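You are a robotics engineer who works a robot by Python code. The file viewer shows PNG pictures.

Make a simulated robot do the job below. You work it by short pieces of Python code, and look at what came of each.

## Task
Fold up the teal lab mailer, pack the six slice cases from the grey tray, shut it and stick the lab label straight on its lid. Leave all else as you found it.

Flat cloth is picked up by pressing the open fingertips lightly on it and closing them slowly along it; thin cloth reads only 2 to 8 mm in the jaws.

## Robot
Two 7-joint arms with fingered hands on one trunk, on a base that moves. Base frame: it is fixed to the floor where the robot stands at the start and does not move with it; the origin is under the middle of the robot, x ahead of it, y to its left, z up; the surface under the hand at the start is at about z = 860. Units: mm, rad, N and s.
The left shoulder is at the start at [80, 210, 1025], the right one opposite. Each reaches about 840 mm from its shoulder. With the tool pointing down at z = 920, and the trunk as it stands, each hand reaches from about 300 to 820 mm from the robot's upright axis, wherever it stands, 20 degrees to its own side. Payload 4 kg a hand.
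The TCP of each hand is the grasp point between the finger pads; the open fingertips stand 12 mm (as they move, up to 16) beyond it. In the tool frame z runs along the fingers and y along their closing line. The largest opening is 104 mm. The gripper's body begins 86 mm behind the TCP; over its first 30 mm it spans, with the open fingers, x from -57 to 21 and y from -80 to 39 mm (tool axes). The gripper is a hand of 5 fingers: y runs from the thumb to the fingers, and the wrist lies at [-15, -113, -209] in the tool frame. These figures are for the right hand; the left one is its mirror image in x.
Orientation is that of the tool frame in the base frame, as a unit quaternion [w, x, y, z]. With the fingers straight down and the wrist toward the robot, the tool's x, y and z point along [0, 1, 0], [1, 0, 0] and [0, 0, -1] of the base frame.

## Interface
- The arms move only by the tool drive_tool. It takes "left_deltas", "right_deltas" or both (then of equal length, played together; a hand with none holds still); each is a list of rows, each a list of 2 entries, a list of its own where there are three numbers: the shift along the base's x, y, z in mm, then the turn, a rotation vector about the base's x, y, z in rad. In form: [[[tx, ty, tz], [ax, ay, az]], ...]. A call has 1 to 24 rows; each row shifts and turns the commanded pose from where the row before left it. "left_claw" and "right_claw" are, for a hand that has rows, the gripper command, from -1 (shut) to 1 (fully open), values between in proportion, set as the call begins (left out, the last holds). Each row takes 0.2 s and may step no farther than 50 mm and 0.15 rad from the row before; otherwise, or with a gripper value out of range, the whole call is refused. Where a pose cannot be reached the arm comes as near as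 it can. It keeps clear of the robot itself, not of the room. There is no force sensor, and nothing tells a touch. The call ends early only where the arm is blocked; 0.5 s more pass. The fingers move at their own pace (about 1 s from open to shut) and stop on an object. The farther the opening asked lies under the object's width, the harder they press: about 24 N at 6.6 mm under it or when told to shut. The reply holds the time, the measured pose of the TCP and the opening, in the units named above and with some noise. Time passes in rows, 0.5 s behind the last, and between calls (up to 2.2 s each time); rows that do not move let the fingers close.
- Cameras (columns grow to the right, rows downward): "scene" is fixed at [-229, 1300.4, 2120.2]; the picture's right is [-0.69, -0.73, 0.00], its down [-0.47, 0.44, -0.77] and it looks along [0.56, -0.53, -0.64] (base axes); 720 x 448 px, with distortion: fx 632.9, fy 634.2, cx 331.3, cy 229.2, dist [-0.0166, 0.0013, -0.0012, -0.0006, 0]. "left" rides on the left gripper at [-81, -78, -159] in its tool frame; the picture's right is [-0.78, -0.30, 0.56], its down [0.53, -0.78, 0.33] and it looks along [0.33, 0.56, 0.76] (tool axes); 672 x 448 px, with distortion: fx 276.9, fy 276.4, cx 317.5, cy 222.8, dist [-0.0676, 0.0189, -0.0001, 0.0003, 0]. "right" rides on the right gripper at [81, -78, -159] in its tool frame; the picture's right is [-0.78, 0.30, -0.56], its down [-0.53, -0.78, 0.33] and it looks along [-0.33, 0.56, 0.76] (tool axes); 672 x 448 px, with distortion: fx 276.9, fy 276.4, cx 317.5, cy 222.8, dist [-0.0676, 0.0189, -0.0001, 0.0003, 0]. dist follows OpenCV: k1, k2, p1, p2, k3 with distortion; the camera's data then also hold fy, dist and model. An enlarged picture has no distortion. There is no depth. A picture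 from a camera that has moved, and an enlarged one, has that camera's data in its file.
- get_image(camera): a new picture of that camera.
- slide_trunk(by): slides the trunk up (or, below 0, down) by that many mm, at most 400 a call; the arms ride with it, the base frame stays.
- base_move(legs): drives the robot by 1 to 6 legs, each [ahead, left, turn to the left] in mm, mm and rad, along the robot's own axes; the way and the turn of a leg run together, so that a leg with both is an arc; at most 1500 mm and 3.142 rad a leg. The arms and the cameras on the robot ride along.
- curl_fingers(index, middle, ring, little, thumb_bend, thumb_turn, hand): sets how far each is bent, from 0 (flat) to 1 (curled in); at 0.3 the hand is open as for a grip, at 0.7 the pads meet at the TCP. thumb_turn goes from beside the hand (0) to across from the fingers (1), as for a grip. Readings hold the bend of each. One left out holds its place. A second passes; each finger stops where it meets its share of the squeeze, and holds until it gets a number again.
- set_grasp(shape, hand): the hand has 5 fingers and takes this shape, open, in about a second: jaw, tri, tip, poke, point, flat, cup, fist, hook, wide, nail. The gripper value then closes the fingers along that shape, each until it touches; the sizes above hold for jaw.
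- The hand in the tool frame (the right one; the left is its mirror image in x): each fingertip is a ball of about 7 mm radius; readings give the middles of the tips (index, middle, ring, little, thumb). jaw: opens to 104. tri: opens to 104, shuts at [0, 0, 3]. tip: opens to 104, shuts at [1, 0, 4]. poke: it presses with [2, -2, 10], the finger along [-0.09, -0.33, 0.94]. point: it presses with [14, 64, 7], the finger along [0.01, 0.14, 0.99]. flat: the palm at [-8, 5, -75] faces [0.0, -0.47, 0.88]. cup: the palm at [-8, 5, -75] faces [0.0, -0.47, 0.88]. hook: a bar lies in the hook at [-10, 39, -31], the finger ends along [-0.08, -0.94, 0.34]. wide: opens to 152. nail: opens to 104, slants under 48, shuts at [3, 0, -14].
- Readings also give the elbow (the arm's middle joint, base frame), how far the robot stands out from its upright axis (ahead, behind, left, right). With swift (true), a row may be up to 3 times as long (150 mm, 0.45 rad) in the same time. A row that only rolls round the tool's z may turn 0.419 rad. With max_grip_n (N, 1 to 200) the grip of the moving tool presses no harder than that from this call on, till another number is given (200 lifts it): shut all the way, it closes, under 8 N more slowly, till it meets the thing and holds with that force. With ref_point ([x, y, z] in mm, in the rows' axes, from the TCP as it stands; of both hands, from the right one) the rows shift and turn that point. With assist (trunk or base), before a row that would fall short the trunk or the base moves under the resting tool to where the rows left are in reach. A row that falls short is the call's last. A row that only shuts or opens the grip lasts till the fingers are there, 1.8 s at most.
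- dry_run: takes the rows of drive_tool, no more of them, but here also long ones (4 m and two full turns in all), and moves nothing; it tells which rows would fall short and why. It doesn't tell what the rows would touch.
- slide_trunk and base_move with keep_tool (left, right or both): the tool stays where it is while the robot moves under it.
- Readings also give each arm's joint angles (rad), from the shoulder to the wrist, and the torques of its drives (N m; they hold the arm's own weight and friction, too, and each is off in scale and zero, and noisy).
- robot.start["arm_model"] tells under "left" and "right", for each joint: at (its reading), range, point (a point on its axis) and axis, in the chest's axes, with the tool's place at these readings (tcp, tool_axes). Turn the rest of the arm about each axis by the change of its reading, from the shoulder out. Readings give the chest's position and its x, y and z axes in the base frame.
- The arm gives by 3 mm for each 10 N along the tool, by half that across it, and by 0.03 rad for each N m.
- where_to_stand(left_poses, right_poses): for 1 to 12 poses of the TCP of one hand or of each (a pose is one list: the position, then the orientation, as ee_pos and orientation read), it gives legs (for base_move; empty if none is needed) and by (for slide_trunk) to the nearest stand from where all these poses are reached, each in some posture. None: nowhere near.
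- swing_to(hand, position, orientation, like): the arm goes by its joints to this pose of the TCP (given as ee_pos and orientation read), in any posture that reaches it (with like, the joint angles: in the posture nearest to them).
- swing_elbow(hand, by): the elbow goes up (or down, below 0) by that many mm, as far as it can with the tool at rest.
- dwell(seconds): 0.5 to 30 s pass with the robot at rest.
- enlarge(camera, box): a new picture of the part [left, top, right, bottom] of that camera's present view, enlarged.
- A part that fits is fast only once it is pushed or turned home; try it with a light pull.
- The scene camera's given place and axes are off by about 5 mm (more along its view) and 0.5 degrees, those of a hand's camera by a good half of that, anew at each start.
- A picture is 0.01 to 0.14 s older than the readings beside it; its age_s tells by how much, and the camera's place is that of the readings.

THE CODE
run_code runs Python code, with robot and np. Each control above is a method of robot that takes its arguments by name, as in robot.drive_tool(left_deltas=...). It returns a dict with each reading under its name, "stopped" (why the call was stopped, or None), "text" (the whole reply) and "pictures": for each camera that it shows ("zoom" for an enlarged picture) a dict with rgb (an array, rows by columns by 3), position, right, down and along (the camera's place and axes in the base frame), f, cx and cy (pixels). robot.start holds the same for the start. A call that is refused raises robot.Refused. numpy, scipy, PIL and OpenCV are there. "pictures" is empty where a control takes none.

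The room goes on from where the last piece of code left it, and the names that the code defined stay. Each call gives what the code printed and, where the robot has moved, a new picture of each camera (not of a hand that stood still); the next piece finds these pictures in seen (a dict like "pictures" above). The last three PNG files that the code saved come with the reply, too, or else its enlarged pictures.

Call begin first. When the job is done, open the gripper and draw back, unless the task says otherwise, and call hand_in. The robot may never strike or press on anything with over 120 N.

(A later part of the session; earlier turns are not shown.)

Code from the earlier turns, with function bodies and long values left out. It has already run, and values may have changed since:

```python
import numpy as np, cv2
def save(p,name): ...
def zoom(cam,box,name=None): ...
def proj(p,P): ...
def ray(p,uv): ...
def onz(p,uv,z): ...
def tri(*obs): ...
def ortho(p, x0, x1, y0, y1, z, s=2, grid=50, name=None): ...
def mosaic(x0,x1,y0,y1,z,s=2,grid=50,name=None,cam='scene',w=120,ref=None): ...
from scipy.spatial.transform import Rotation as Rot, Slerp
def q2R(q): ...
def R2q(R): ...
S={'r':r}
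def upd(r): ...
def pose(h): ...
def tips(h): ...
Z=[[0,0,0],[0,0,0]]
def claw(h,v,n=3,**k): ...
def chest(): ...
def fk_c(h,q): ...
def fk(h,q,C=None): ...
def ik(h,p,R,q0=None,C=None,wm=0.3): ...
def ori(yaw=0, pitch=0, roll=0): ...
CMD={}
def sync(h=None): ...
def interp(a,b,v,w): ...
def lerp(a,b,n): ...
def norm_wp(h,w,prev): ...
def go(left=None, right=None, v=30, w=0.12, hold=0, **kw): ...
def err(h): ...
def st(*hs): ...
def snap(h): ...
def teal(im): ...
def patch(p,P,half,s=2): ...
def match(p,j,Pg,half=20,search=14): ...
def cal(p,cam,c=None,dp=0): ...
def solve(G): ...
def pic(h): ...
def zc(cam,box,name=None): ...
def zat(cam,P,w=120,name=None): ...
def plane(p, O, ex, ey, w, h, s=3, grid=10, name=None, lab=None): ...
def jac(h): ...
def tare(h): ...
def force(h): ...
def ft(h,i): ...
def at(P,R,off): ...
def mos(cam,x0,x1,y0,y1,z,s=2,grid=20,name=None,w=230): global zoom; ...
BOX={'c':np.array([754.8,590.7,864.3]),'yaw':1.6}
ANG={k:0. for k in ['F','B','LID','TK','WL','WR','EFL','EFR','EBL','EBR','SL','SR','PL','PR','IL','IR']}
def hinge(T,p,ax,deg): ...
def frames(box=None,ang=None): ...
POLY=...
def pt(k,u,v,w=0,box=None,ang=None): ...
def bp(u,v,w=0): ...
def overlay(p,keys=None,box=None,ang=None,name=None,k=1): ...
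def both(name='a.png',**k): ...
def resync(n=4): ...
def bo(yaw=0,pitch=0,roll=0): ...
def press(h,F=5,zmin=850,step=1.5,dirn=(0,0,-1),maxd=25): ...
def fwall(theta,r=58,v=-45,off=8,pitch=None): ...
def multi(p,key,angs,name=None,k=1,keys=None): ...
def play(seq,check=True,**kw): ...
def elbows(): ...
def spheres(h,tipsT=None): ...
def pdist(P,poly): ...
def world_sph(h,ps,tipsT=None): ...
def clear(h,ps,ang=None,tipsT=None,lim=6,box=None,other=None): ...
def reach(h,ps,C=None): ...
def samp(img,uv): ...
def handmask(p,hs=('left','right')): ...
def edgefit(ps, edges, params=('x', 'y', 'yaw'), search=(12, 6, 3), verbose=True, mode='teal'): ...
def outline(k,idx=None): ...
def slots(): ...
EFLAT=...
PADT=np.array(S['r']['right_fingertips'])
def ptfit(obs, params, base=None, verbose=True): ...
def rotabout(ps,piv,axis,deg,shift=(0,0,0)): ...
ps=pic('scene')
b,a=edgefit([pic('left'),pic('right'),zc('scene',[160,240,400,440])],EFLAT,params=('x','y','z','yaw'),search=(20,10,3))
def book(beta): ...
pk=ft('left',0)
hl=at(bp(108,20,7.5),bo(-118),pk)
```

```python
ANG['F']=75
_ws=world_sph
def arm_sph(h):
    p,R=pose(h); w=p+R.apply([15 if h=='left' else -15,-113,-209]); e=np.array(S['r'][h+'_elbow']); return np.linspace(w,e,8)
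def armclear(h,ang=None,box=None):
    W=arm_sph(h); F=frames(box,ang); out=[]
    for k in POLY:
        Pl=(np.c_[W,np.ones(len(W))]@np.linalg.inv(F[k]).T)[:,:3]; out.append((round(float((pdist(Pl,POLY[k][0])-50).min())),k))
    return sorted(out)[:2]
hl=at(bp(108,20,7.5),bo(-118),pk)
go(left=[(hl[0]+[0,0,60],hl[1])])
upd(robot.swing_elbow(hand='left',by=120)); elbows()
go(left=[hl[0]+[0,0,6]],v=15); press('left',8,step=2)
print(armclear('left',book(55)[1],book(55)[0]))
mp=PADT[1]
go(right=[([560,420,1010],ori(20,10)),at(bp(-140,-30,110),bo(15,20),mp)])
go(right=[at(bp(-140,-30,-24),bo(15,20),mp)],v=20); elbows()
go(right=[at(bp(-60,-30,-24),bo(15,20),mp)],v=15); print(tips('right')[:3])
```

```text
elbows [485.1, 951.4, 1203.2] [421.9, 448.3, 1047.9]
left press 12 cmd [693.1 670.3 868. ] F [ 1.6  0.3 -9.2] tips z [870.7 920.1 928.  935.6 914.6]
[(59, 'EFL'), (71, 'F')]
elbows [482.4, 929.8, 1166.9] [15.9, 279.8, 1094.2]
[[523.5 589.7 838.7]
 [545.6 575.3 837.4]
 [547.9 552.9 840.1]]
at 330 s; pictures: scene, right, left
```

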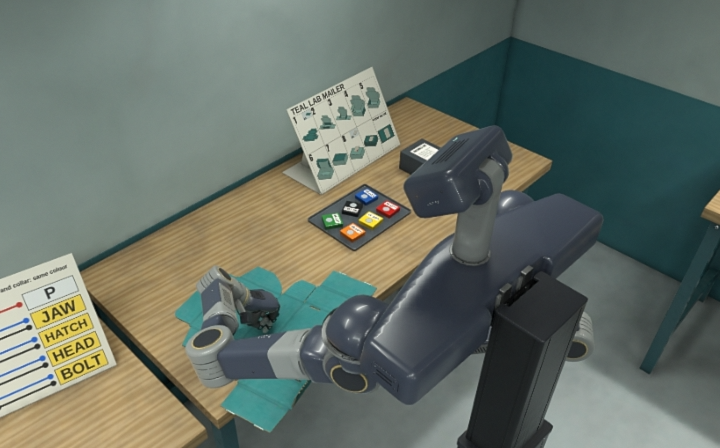

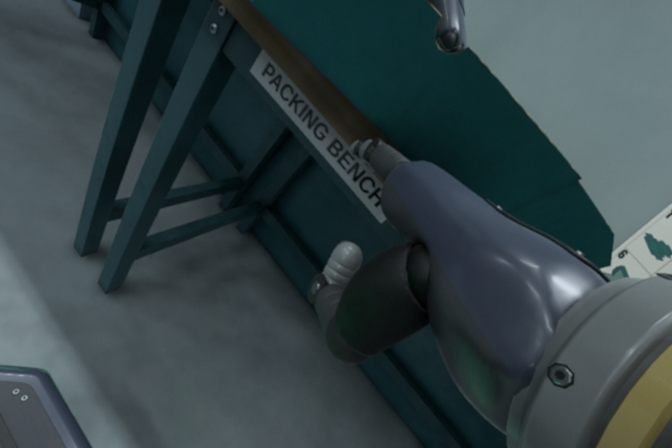

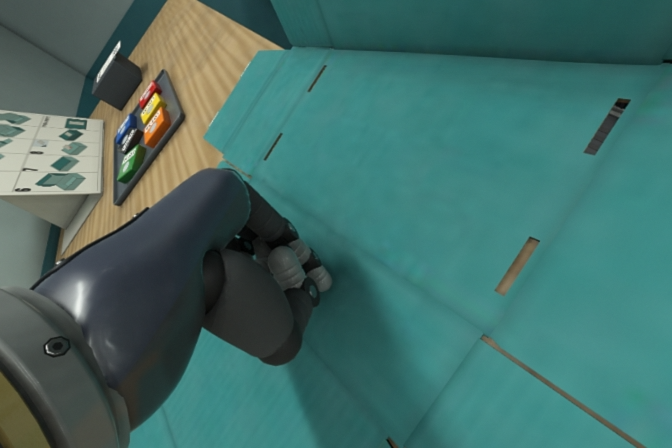

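```python
def bookpose(be,off=8):
    bx,an=book(be); return at(pt('base',-58,-30,-off,box=bx),bo(15,np.interp(be,[0,40],[20,8])),mp)
go(right=[bookpose(0,18)]+[bookpose(be) for be in np.arange(5,31,5)],v=8); print(force('left'),tips('left')[0]); elbows()
bx,an=book(30); both(box=bx,ang=an)
```

```text
[ -0.   -0.4 -10.5] [686.4 676.8 874.1]
elbows [486.1, 931.6, 1168.5] [114.3, 255.0, 1022.5]
at 334 s; pictures: scene, right, a.png
```

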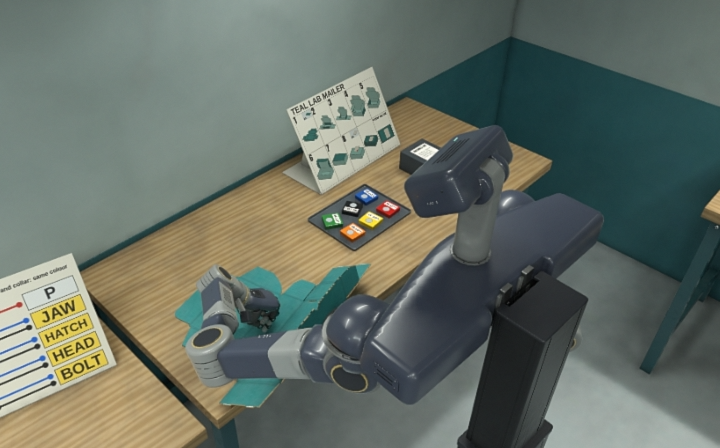

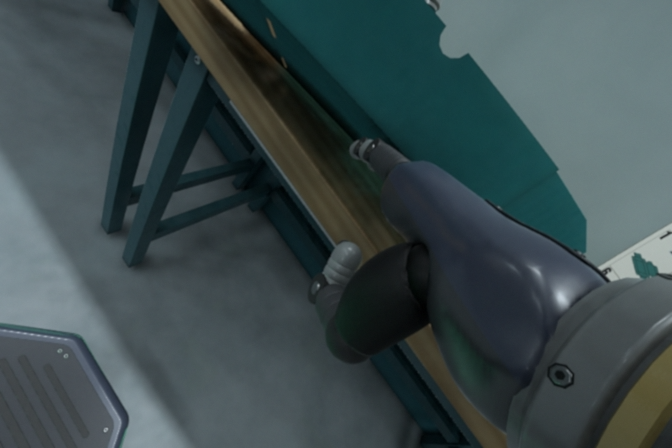

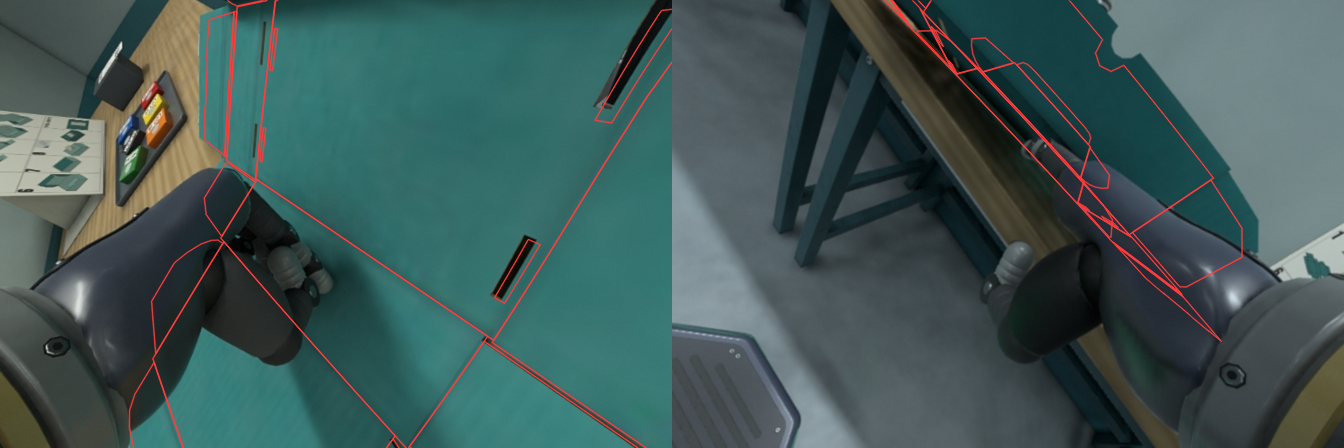

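```python
for be in (50,55,58): print(be,clear('left',pose('left'),box=book(be)[0],ang=book(be)[1],lim=30),armclear('left',book(be)[1],book(be)[0]))
go(right=[bookpose(be) for be in np.arange(35,56,5)],v=8); print(force('left'),tips('left')[0],ft('left',0)); elbows()
bx,an=book(55); both(box=bx,ang=an); overlay(zc('scene',[160,230,400,430]),box=bx,ang=an,name='b.png')
```

```text
50 B/idxT:3 table/idxT:5 B/idx3:10 table/idx3:13 B/idx2:17 table/idx2:20 base/idxT:24 [(70, 'EFL'), (84, 'F')]
55 B/idxT:3 table/idxT:5 B/idx3:10 EFL/cam:11 table/idx3:13 F/cam:13 B/idx2:17 [(58, 'EFL'), (70, 'F')]
58 EFL/cam:2 B/idxT:3 table/idxT:5 F/cam:5 B/idx3:10 table/idx3:13 B/idx2:17 [(51, 'EFL'), (63, 'F')]
[-1.4 -0.4 -9.3] [687.7 675.9 874.3] [-4.1 -6.6 -1. ]
elbows [486.1, 931.6, 1168.5] [168.4, 311.6, 989.4]
at 336 s; pictures: scene, right, a.png, b.png
```

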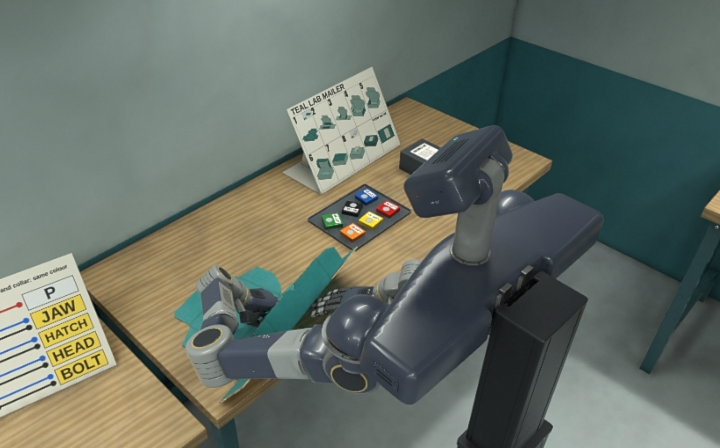

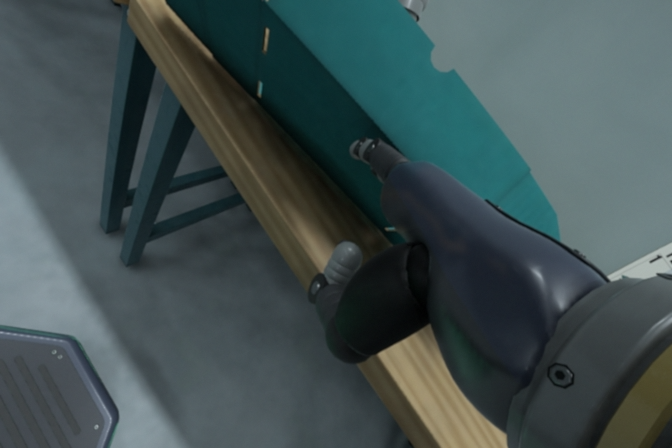

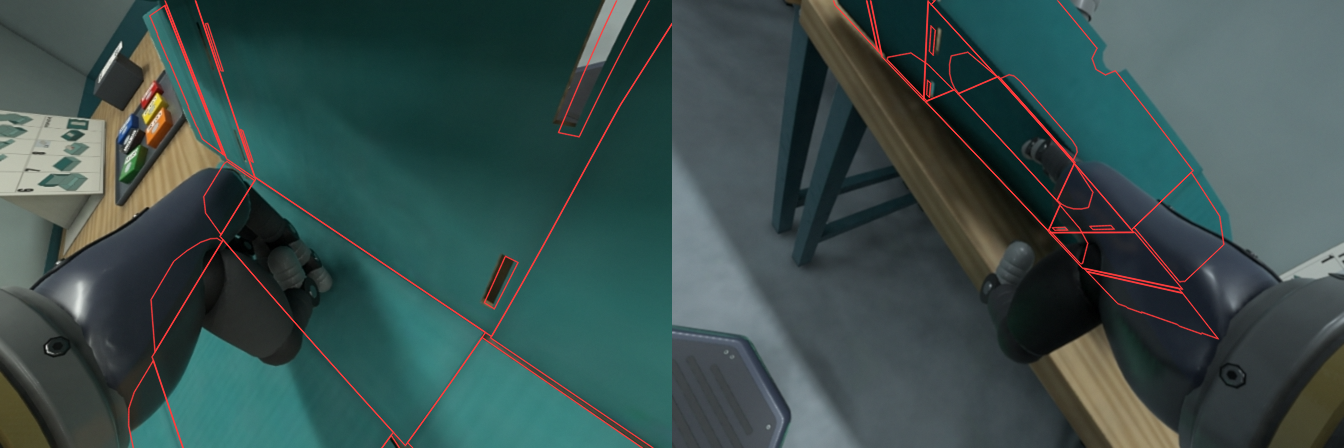

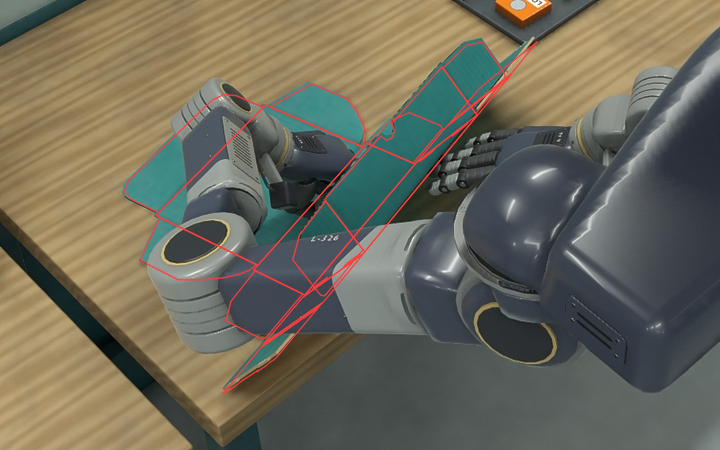

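```python
def bax(u,v,w=0): return Rot.from_euler('z',BOX['yaw'],degrees=True).apply([u,v,w])
hl0=CMD['left']; hl2=rotabout(hl0,tips('left')[0],bax(0,1),15)
print(reach('left',hl2),clear('left',hl2,box=book(70)[0],ang=book(70)[1],lim=30))
go(left=[hl2],w=0.05); print(tips('left')[0],ft('left',0))
go(right=[bookpose(be) for be in (60,65,70)],v=8,hold=5); print(armclear('left',book(70)[1],book(70)[0]))
overlay(zc('scene',[160,230,400,430]),box=book(70)[0],ang=book(70)[1],name='b.png')
go(right=[bookpose(be) for be in np.arange(65,4,-5)]+[bookpose(0,20)],v=10)
zc('scene',[160,230,400,430],'a.png')
```

```text
0/0.28 B/idxT:-3 table/idxT:-1 B/idx3:5 table/idx3:7 B/idx2:12 EFL/cam:13 table/idx2:14
[685.8 678.8 873.5] [-4.5 -9.8 -1.8]
[(21, 'EFL'), (42, 'F')]
at 348 s; pictures: scene, right, left, b.png, a.png
```

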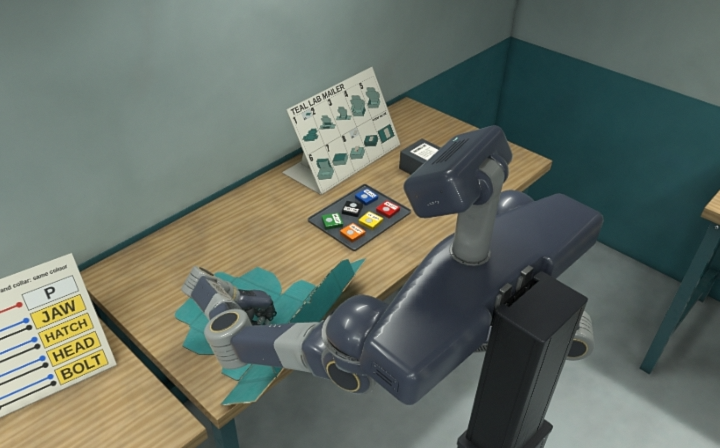

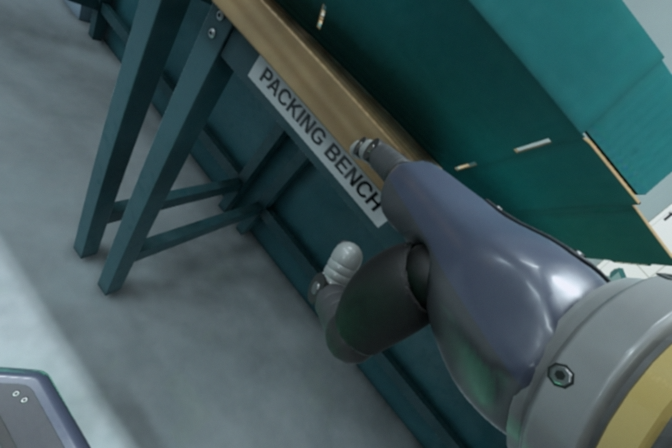

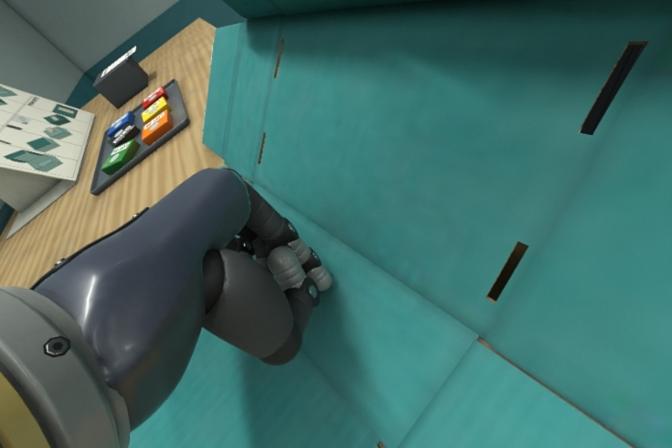

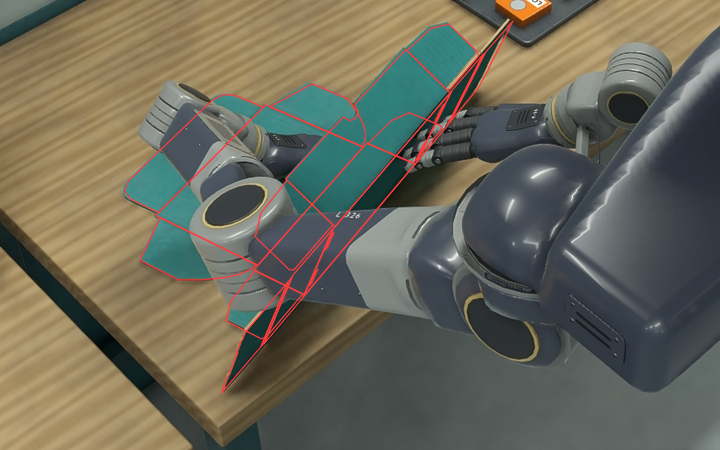

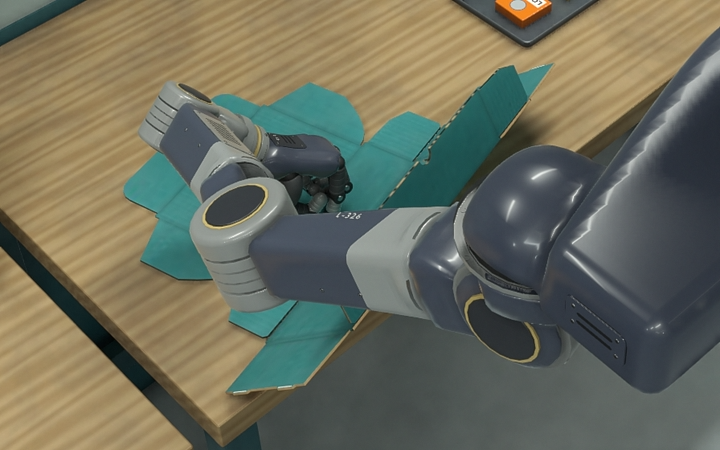

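```python
go(right=[at(bp(-150,-40,-20),bo(15,20),mp),at(bp(-150,-90,120),bo(15,15),mp),([520,400,1080],ori(20,5))],v=30)
go(left=[CMD['left'][0]+[3,0,12]],v=4)
go(left=[CMD['left'][0]+[0,15,60],([700,850,1060],ori(-50))],v=25)
upd(robot.set_grasp(shape='jaw',hand='right')); claw('right',-1,6,max_grip_n=10)
upd(robot.set_grasp(shape='flat',hand='left'))
elbows(); ps=zc('scene',[160,230,400,430]); save(ps,'a.png')
```

```text
right hand would fall short: row 12, 13, 14, 15, 16, 17 (row 12: the arm would meet the robot's body; short by 28.0 mm and 0.035 rad; another posture of the arm reaches the last pose; with assist the robot looks for a place from which the rows are in reach)
right fingertips at the last pose, as now bent (base frame): [[605.0, 444.0, 1112.0], [623.0, 426.0, 1109.0], [622.0, 402.0, 1112.0], [607.0, 375.0, 1122.0], [513.0, 404.0, 1120.0]]
Traceback (most recent call last):
  File "code51", line 2, in <module>
    go(right=[at(bp(-150,-40,-20),bo(15,20),mp),at(bp(-150,-90,120),bo(15,15),mp),([520,400,1080],ori(20,5))],v=30)
    ~~^^^^^^^^^^^^^^^^^^^^^^^^^^^^^^^^^^^^^^^^^^^^^^^^^^^^^^^^^^^^^^^^^^^^^^^^^^^^^^^^^^^^^^^^^^^^^^^^^^^^^^^^^^^^^
  File "code9", line 43, in go
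    return play(seq,**kw)
  File "code32", line 15, in play
    print(t); raise RuntimeError('dry run short')
              ^^^^^^^^^^^^^^^^^^^^^^^^^^^^^^^^^^^
RuntimeError: dry run short
at 348 s; pictures: scene
```

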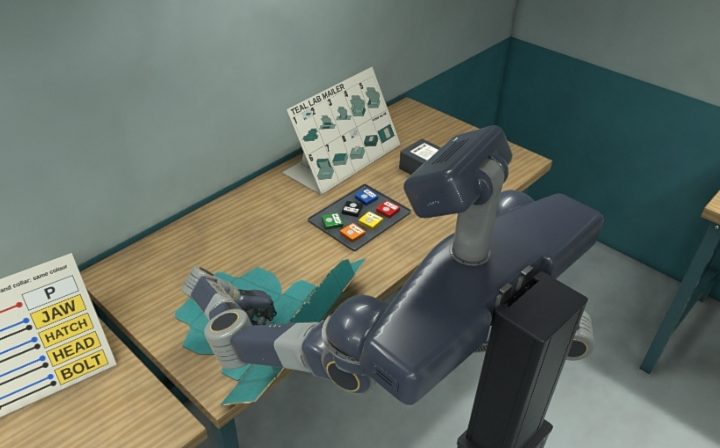

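```python
go(right=[at(bp(-110,-40,-20),bo(15,20),mp)],v=20)
go(left=[CMD['left'][0]+[3,0,12]],v=4)
go(left=[CMD['left'][0]+[0,15,60],CMD['left'][0]+[0,60,160],([720,850,1080],ori(-50))],v=25)
upd(robot.base_move(legs=[[-100,0,0]])); sync(); print(S['r']['robot x, y, heading'],CMD['right'][0])
go(right=[(CMD['right'][0]+[40,-120,60],ori(35,15)),([450,340,1000],ori(30,10)),([560,370,1080],ori(20,0))],v=30)
upd(robot.set_grasp(shape='jaw',hand='right')); claw('right',-1,6,max_grip_n=10)
upd(robot.set_grasp(shape='flat',hand='left'))
elbows(); ps=zc('scene',[160,230,400,430]); save(ps,'a.png')
```

```text
[55.4, 583.2, -0.001] [314.1 514.1 786.4]
elbows [271.9, 1057.5, 1303.0] [319.0, 406.9, 1038.3]
at 369 s; pictures: scene, right, left, a.png
```

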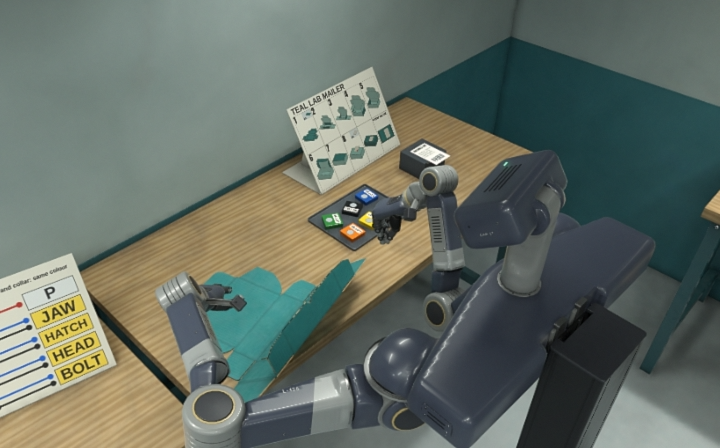

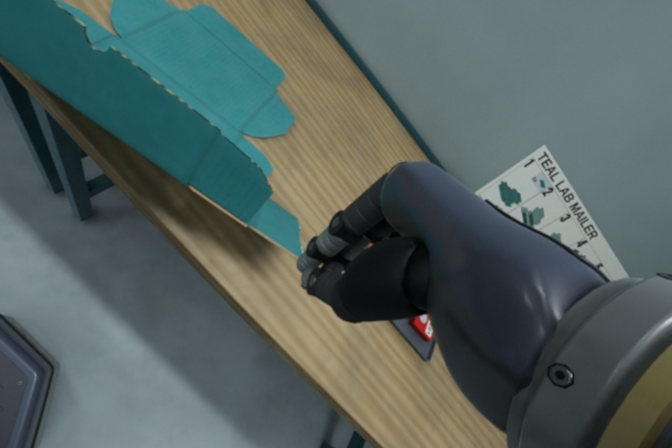

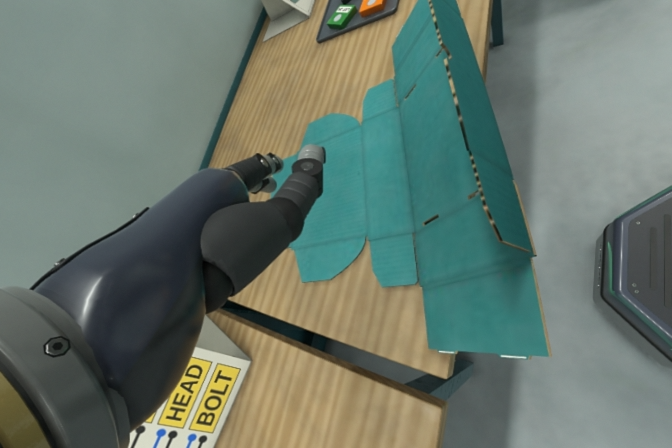

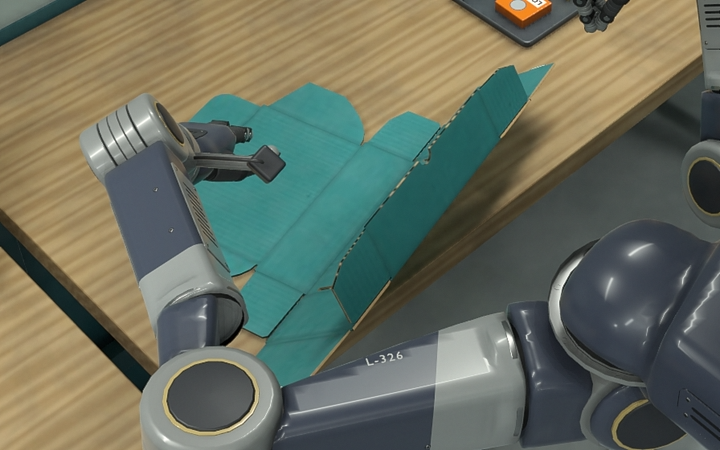

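```python
pl=pic('left');pr=pic('right')
bx,an=book(28); ANG['B']=28
b,a=ptfit([(pl,('IL',71.3,266),(428,348)),(pl,('IL',-71.3,266),(549,356)),(pl,('EFL',-131,187.5),(499,240)),(pl,('WL',269,169.3),(303,282)),(pl,('EBL',131,187.5),(383,287)),(pr,('WR',269,-169.3),(295,119)),(ps,('IR',-71.3,-266),(553,64)),(ps,('EFR',-131,-187.5),(514,66)),(ps,('WR',269,-169.3),(311,83)),(ps,('EFL',-131,187.5),(333,289))],['x','y','z','yaw','ry','F','B'],base=bx)
both(box=b,ang=a)
upd(robot.set_grasp(shape='flat',hand='right')); upd(robot.dwell(seconds=2)); print(S['r']['right_fingertips'],S['r']['left_fingertips'])
```

```text
ptfit res [2.3 0.9 0.8 0.8 1.5 0.4 2.  1.  0.8 0.7] [609.8 624.2 910.3] yaw 17.1 [ 0.  40.9] {'F': np.float64(71.1), 'B': np.float64(42.1)}
[[10.9, 92.6, -20.1], [-11.8, 105.5, -20.2], [-33.1, 97.3, -23.9], [-54.3, 76.3, -35.9], [40.7, 55.4, -47.2]] [[-11.0, 96.3, -24.6], [10.0, 106.6, -20.2], [33.1, 96.6, -23.6], [55.2, 75.6, -35.8], [-40.0, 56.3, -47.3]]
at 372 s; pictures: scene, left, a.png
```

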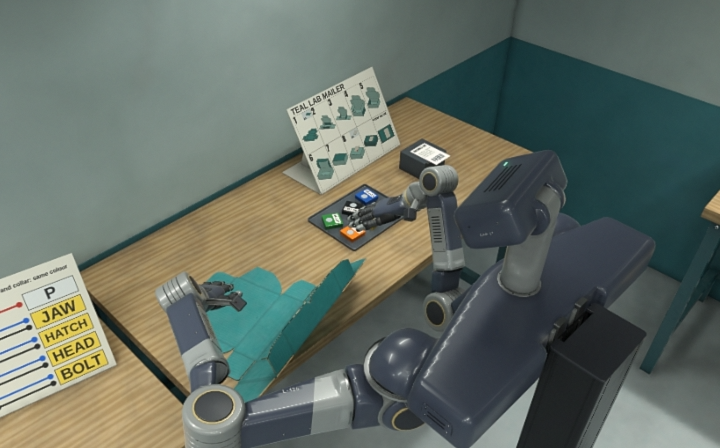

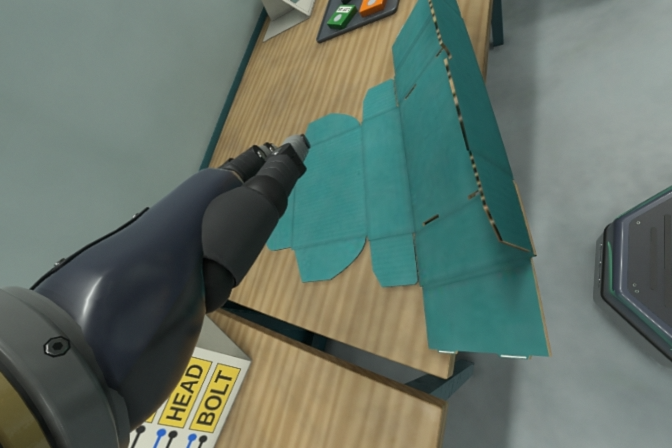

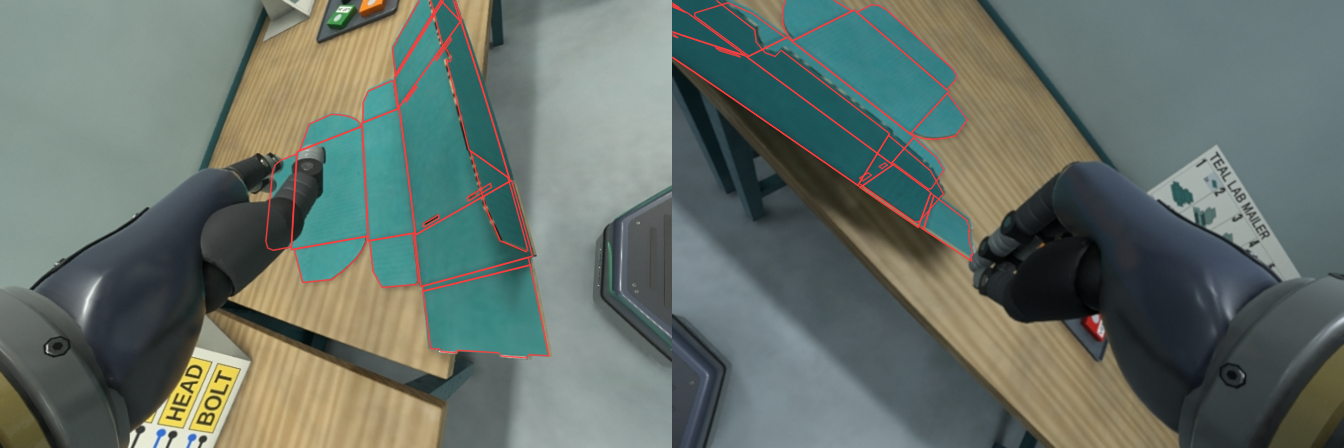

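```python
BK=b; ANG.update(F=71,B=42)
mR=ft('right',1); mL=ft('left',1)
def pushposes(box,off):
    return [at(pt('F',-77-22,s*95,-off,box=box),ori(box['yaw']-s*28,5),m) for s,m in ((1,mL),(-1,mR))]
tgt=dict(BK); tgt['c']=np.array([668,612,BK['c'][2]]); tgt['yaw']=8
A=pushposes(BK,45); A1=pushposes(BK,9); Bp=pushposes(tgt,8); Bq=pushposes(tgt,50)
for h,i in (('left',0),('right',1)): print(A[i][0],reach(h,A[i]),reach(h,Bp[i]),clear(h,A1[i],box=BK,other=world_sph('right',A1[1]) if i==0 else None,lim=10))
go(left=[([560,830,1100],ori(-20,5)),(A[0][0]+[0,0,70],A[0][1]),A[0]],right=[([480,400,1080],ori(35,5)),(A[1][0]+[0,0,70],A[1][1]),A[1]],v=30)
go(left=[A1[0],Bp[0]],right=[A1[1],Bp[1]],v=8)
go(left=[Bq[0],Bq[0][0]+[0,40,110]],right=[Bq[1],Bq[1][0]+[0,-40,110]],v=20)
both(box=tgt)
```

```text
[389.8 698.1 968.6] 0/0.14 0/0.48 EFL/ringT:1 F/midT:1 F/ringT:2 EFL/ring3:9
[468.7 441.7 968.7] 0/0.43 0/0.57 EFR/ringT:0 F/ringT:0 F/midT:1 EFR/ring3:8 F/ring3:9
left hand would fall short: row 13 (row 13: the arm would meet the robot's body; short by 15.0 mm and 0.017 rad; another posture of the arm reaches the last pose; with assist the robot looks for a place from which the rows are in reach)
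left fingertips at the last pose, as now bent (base frame): [[479.0, 669.0, 1002.0], [493.0, 687.0, 998.0], [488.0, 712.0, 1001.0], [471.0, 737.0, 1011.0], [432.0, 648.0, 1020.0]]
right fingertips at the last pose, as now bent (base frame): [[524.0, 514.0, 997.0], [548.0, 508.0, 998.0], [557.0, 485.0, 1001.0], [558.0, 454.0, 1011.0], [475.0, 507.0, 1020.0]]
Traceback (most recent call last):
  File "code54", line 9, in <module>
    go(left=[([560,830,1100],ori(-20,5)),(A[0][0]+[0,0,70],A[0][1]),A[0]],right=[([480,400,1080],ori(35,5)),(A[1][0]+[0,0,70],A[1][1]),A[1]],v=30)
    ~~^^^^^^^^^^^^^^^^^^^^^^^^^^^^^^^^^^^^^^^^^^^^^^^^^^^^^^^^^^^^^^^^^^^^^^^^^^^^^^^^^^^^^^^^^^^^^^^^^^^^^^^^^^^^^^^^^^^^^^^^^^^^^^^^^^^^^^^^^^^^
  File "code9", line 43, in go
    return play(seq,**kw)
  File "code32", line 15, in play
    print(t); raise RuntimeError('dry run short')
              ^^^^^^^^^^^^^^^^^^^^^^^^^^^^^^^^^^^
RuntimeError: dry run short
at 372 s; pictures: scene
```

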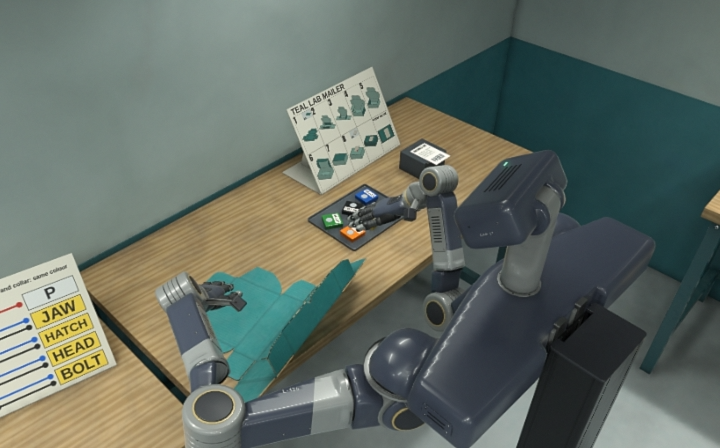

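```python
upd(robot.base_move(legs=[[-55,0,0]])); resync(2); print(S['r']['robot x, y, heading'])
A=pushposes(BK,32)
go(left=[([540,830,1080],ori(-20,5)),(A[0][0]+[0,20,60],A[0][1]),A[0]],right=[([470,400,1060],ori(35,5)),(A[1][0]+[0,0,60],A[1][1]),A[1]],v=30)
go(left=[A1[0],Bp[0]],right=[A1[1],Bp[1]],v=8)
go(left=[Bq[0],Bq[0][0]+[10,60,110]],right=[Bq[1],Bq[1][0]+[0,-60,110]],v=20)
both(box=tgt)
```

```text
[5.1, 581.3, -0.003]
at 387 s; pictures: scene, right, left, a.png
```

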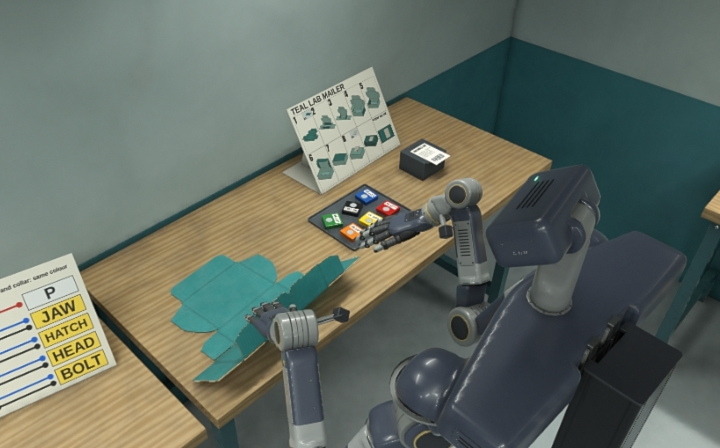

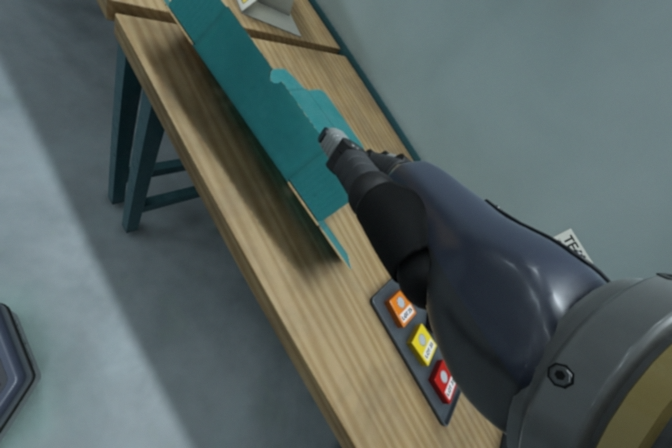

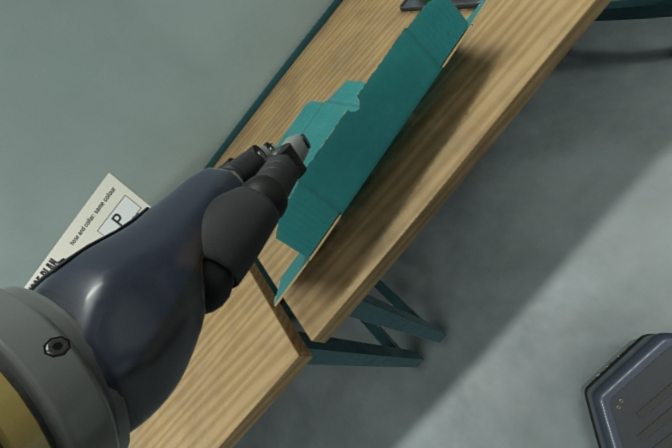

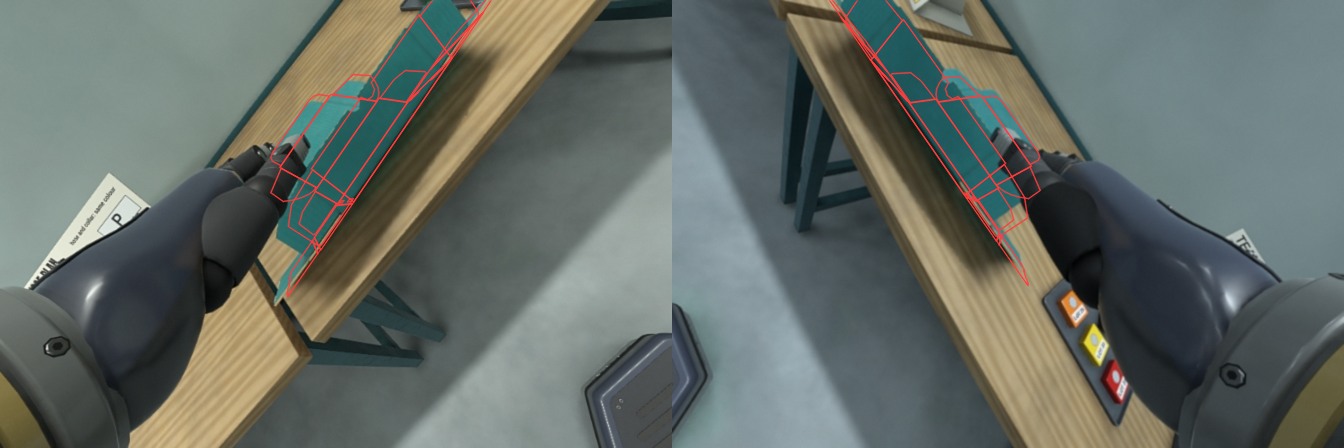

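```python
ps=zc('scene',[160,230,400,430]); save(ps,'a.png')
go(left=[([520,850,1120],ori(-30,0))],right=[([500,400,1120],ori(30,0))])
upd(robot.set_grasp(shape='jaw',hand='right')); claw('right',-1,8,max_grip_n=10)
upd(robot.set_grasp(shape='poke',hand='left')); upd(robot.dwell(seconds=2))
upd(robot.base_move(legs=[[215,60,0]])); print(S['r']['robot x, y, heading'])
for i in range(3): upd(robot.curl_fingers(hand='left',index=0,middle=0,ring=0,little=0))
resync(2); print(S['r']['left_fingertips'],S['r']['right_fingertips']); elbows()
```

```text
[219.7, 640.4, -0.007]
[[-4.6, 9.2, 5.6], [9.7, 42.8, -5.9], [28.1, 30.7, -12.7], [49.8, 20.0, -26.3], [-6.0, -4.0, -41.5]] [[6.1, 3.9, 3.5], [-10.7, 1.7, 3.3], [-27.3, 3.0, 1.9], [-44.5, 56.6, -19.0], [-1.4, -3.4, 2.5]]
elbows [453.6, 1049.1, 1111.6] [493.6, 352.0, 1058.1]
at 407 s; pictures: scene, right, left, a.png
```

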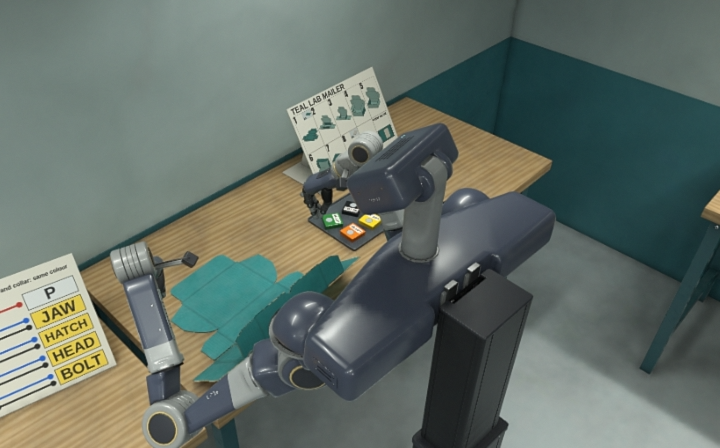

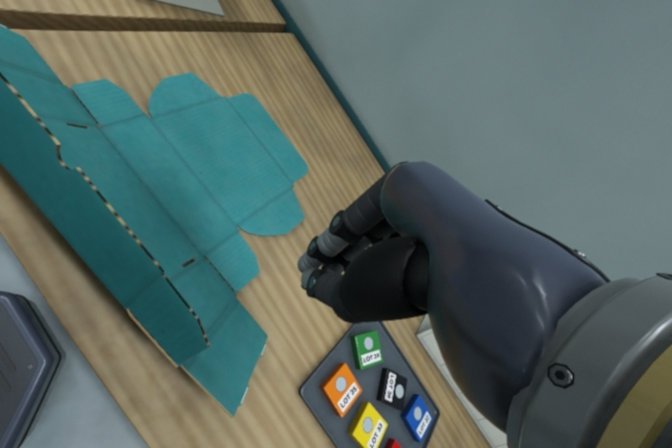

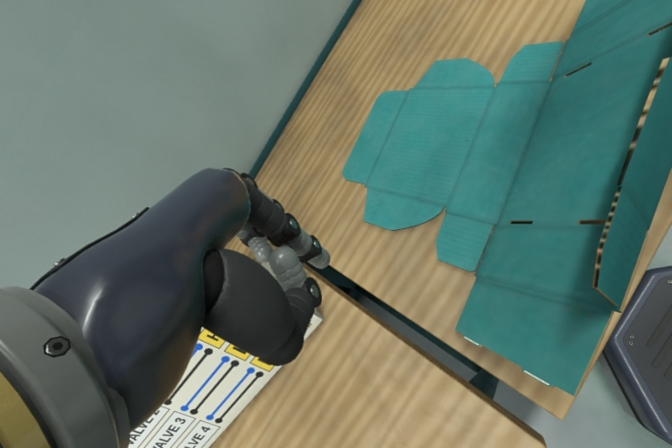

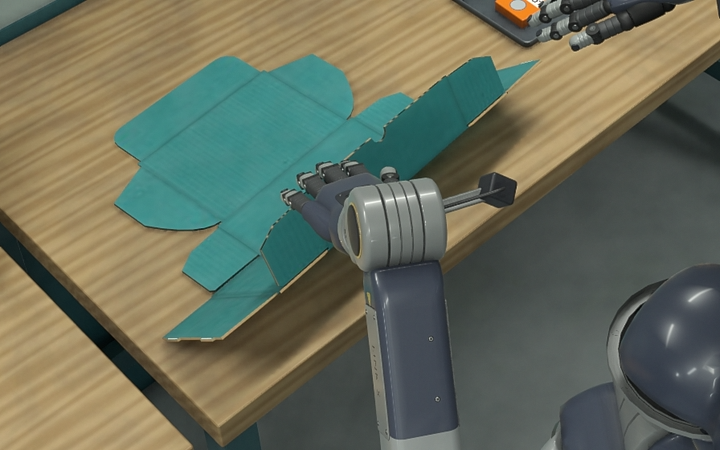

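```python
upd(robot.drive_tool(left_deltas=[Z],max_grip_n=200))
for i in range(3):
    upd(robot.curl_fingers(hand='left',index=0,middle=0,ring=0,little=0)); print(S['r']['left_bend'])
print(S['r']['left_fingertips'])
pl=pic('left');pr=pic('right')
b,a=ptfit([(pl,('IL',71.3,266),(456,330)),(pl,('IL',-71.3,266),(575,397)),(pl,('EFL',-131,187.5),(594,287)),(pl,('WL',269,169.3),(364,221)),(pl,('EBL',131,187.5),(439,260)),(pr,('WR',269,-169.3),(304,217)),(pr,('IR',-71.3,-266),(234,416)),(pr,('IR',71.3,-266),(267,334)),(pr,('EFR',-131,-187.5),(209,345)),(ps,('IR',-71.3,-266),(538,60)),(ps,('WR',269,-169.3),(312,55)),(ps,('WL',269,169.3),(114,204))],['x','y','z','yaw','ry','F','B'],base=tgt)
BK=b; ANG.update(a)
hinge_p=pt('base',77,0,box=b); BOX.update(yaw=b['yaw']); BOX['c']=hinge_p-bax(77,0); print(BOX); BOX['c'][2]=863.5
both(box=b)
```

```text
[0.47, 0.14, 0.18, 0.27, 1.0, 1.0]
[0.38, 0.02, 0.04, 0.02, 1.0, 1.0]
[0.31, 0.0, 0.0, 0.0, 1.0, 1.0]
[[-8.4, 57.0, 2.8], [10.5, 105.6, -20.4], [32.6, 98.8, -24.8], [53.7, 75.6, -36.0], [-6.0, -4.0, -41.5]]
ptfit res [1.  0.2 0.3 0.6 1.7 1.1 1.1 1.2 0.8 2.7 0.4 0.7] [669.9 633.2 911.6] yaw 7.9 [ 0.  40.8] {'F': np.float64(74.0), 'B': np.float64(41.6)}
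{'c': array([651.4, 630.6, 861.3]), 'yaw': np.float64(7.897075700552224)}
at 412 s; pictures: scene, left, a.png
```

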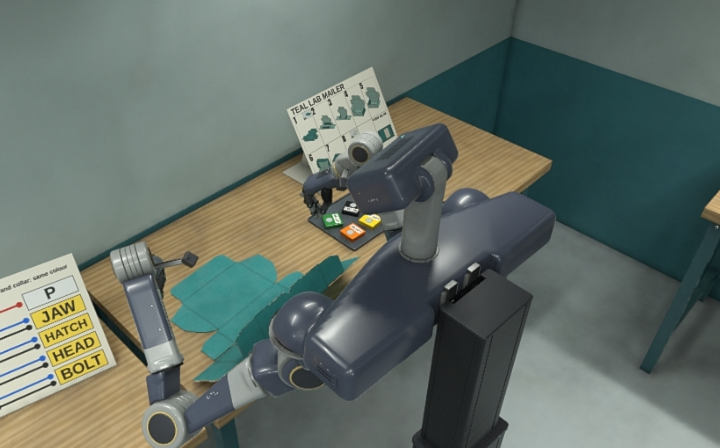

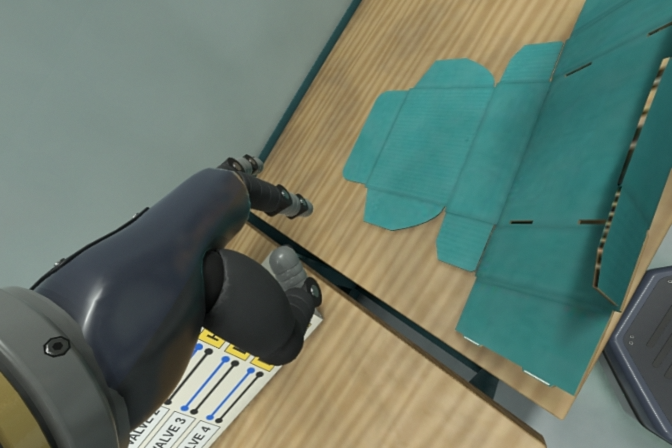

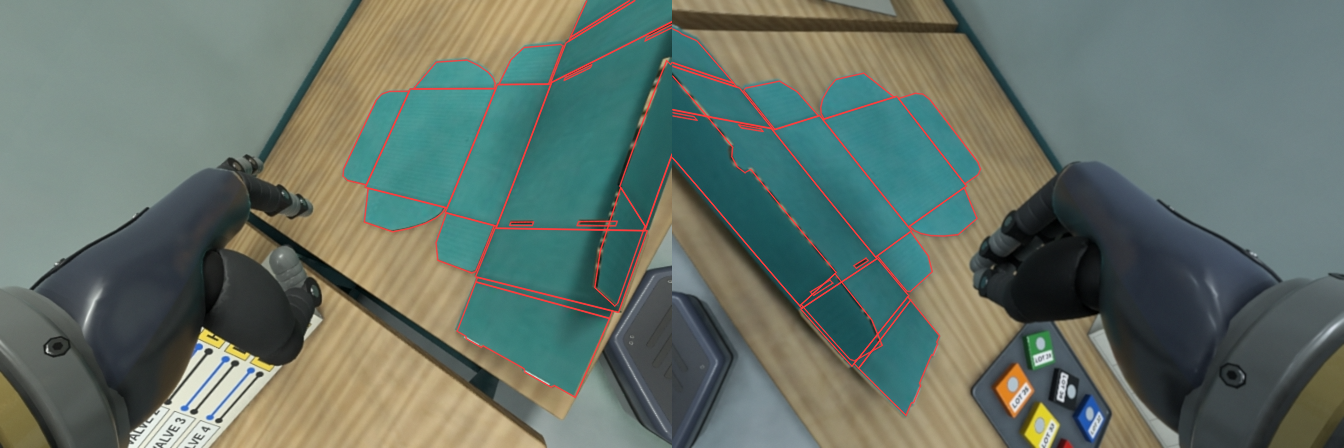

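```python
for i in range(3): upd(robot.curl_fingers(hand='left',index=0))
print(S['r']['left_bend'])
CJ=np.array([0,0,4.]); 
def pp(be,off):
    bx,an=book(be); return at(pt('IR',10,-230,off,box=bx),bo(50,0),CJ),bx,an
for be,off in ((41,60),(41,10),(30,9),(15,9),(0,9)):
    e,bx,an=pp(be,off); an['B']=41.6; print(be,reach('right',e),clear('right',e,box=bx,ang=an,lim=10))
e0=pp(41,14)[0]
go(right=[(e0[0]+[10,-15,80],e0[1]),e0],v=25)
go(right=[pp(be,9)[0] for be in np.arange(40,-1,-5)],v=6)
go(right=[CMD['right'][0]+[0,0,10]],v=5); go(right=[CMD['right'][0]+[0,0,130]],v=25)
both()
```

```text
[0.01, 0.0, 0.0, 0.0, 1.0, 1.0]
41 0/0.67 
41 0/0.72 IR/idxT:1 IR/thT:2 IR/idx3:9 IR/midT:9 IR/th3:9
30 0/0.70 IR/idxT:1 IR/thT:1 IR/midT:7 IR/idx3:9
15 0/0.65 IR/idxT:1 IR/thT:2 IR/midT:4 IR/ringT:9 IR/idx3:10
0 0/0.64 IR/idxT:2 IR/midT:2 IR/thT:2 IR/ringT:3 table/idxT:4 table/midT:4 table/thT:4
at 423 s; pictures: scene, right, left, a.png
```

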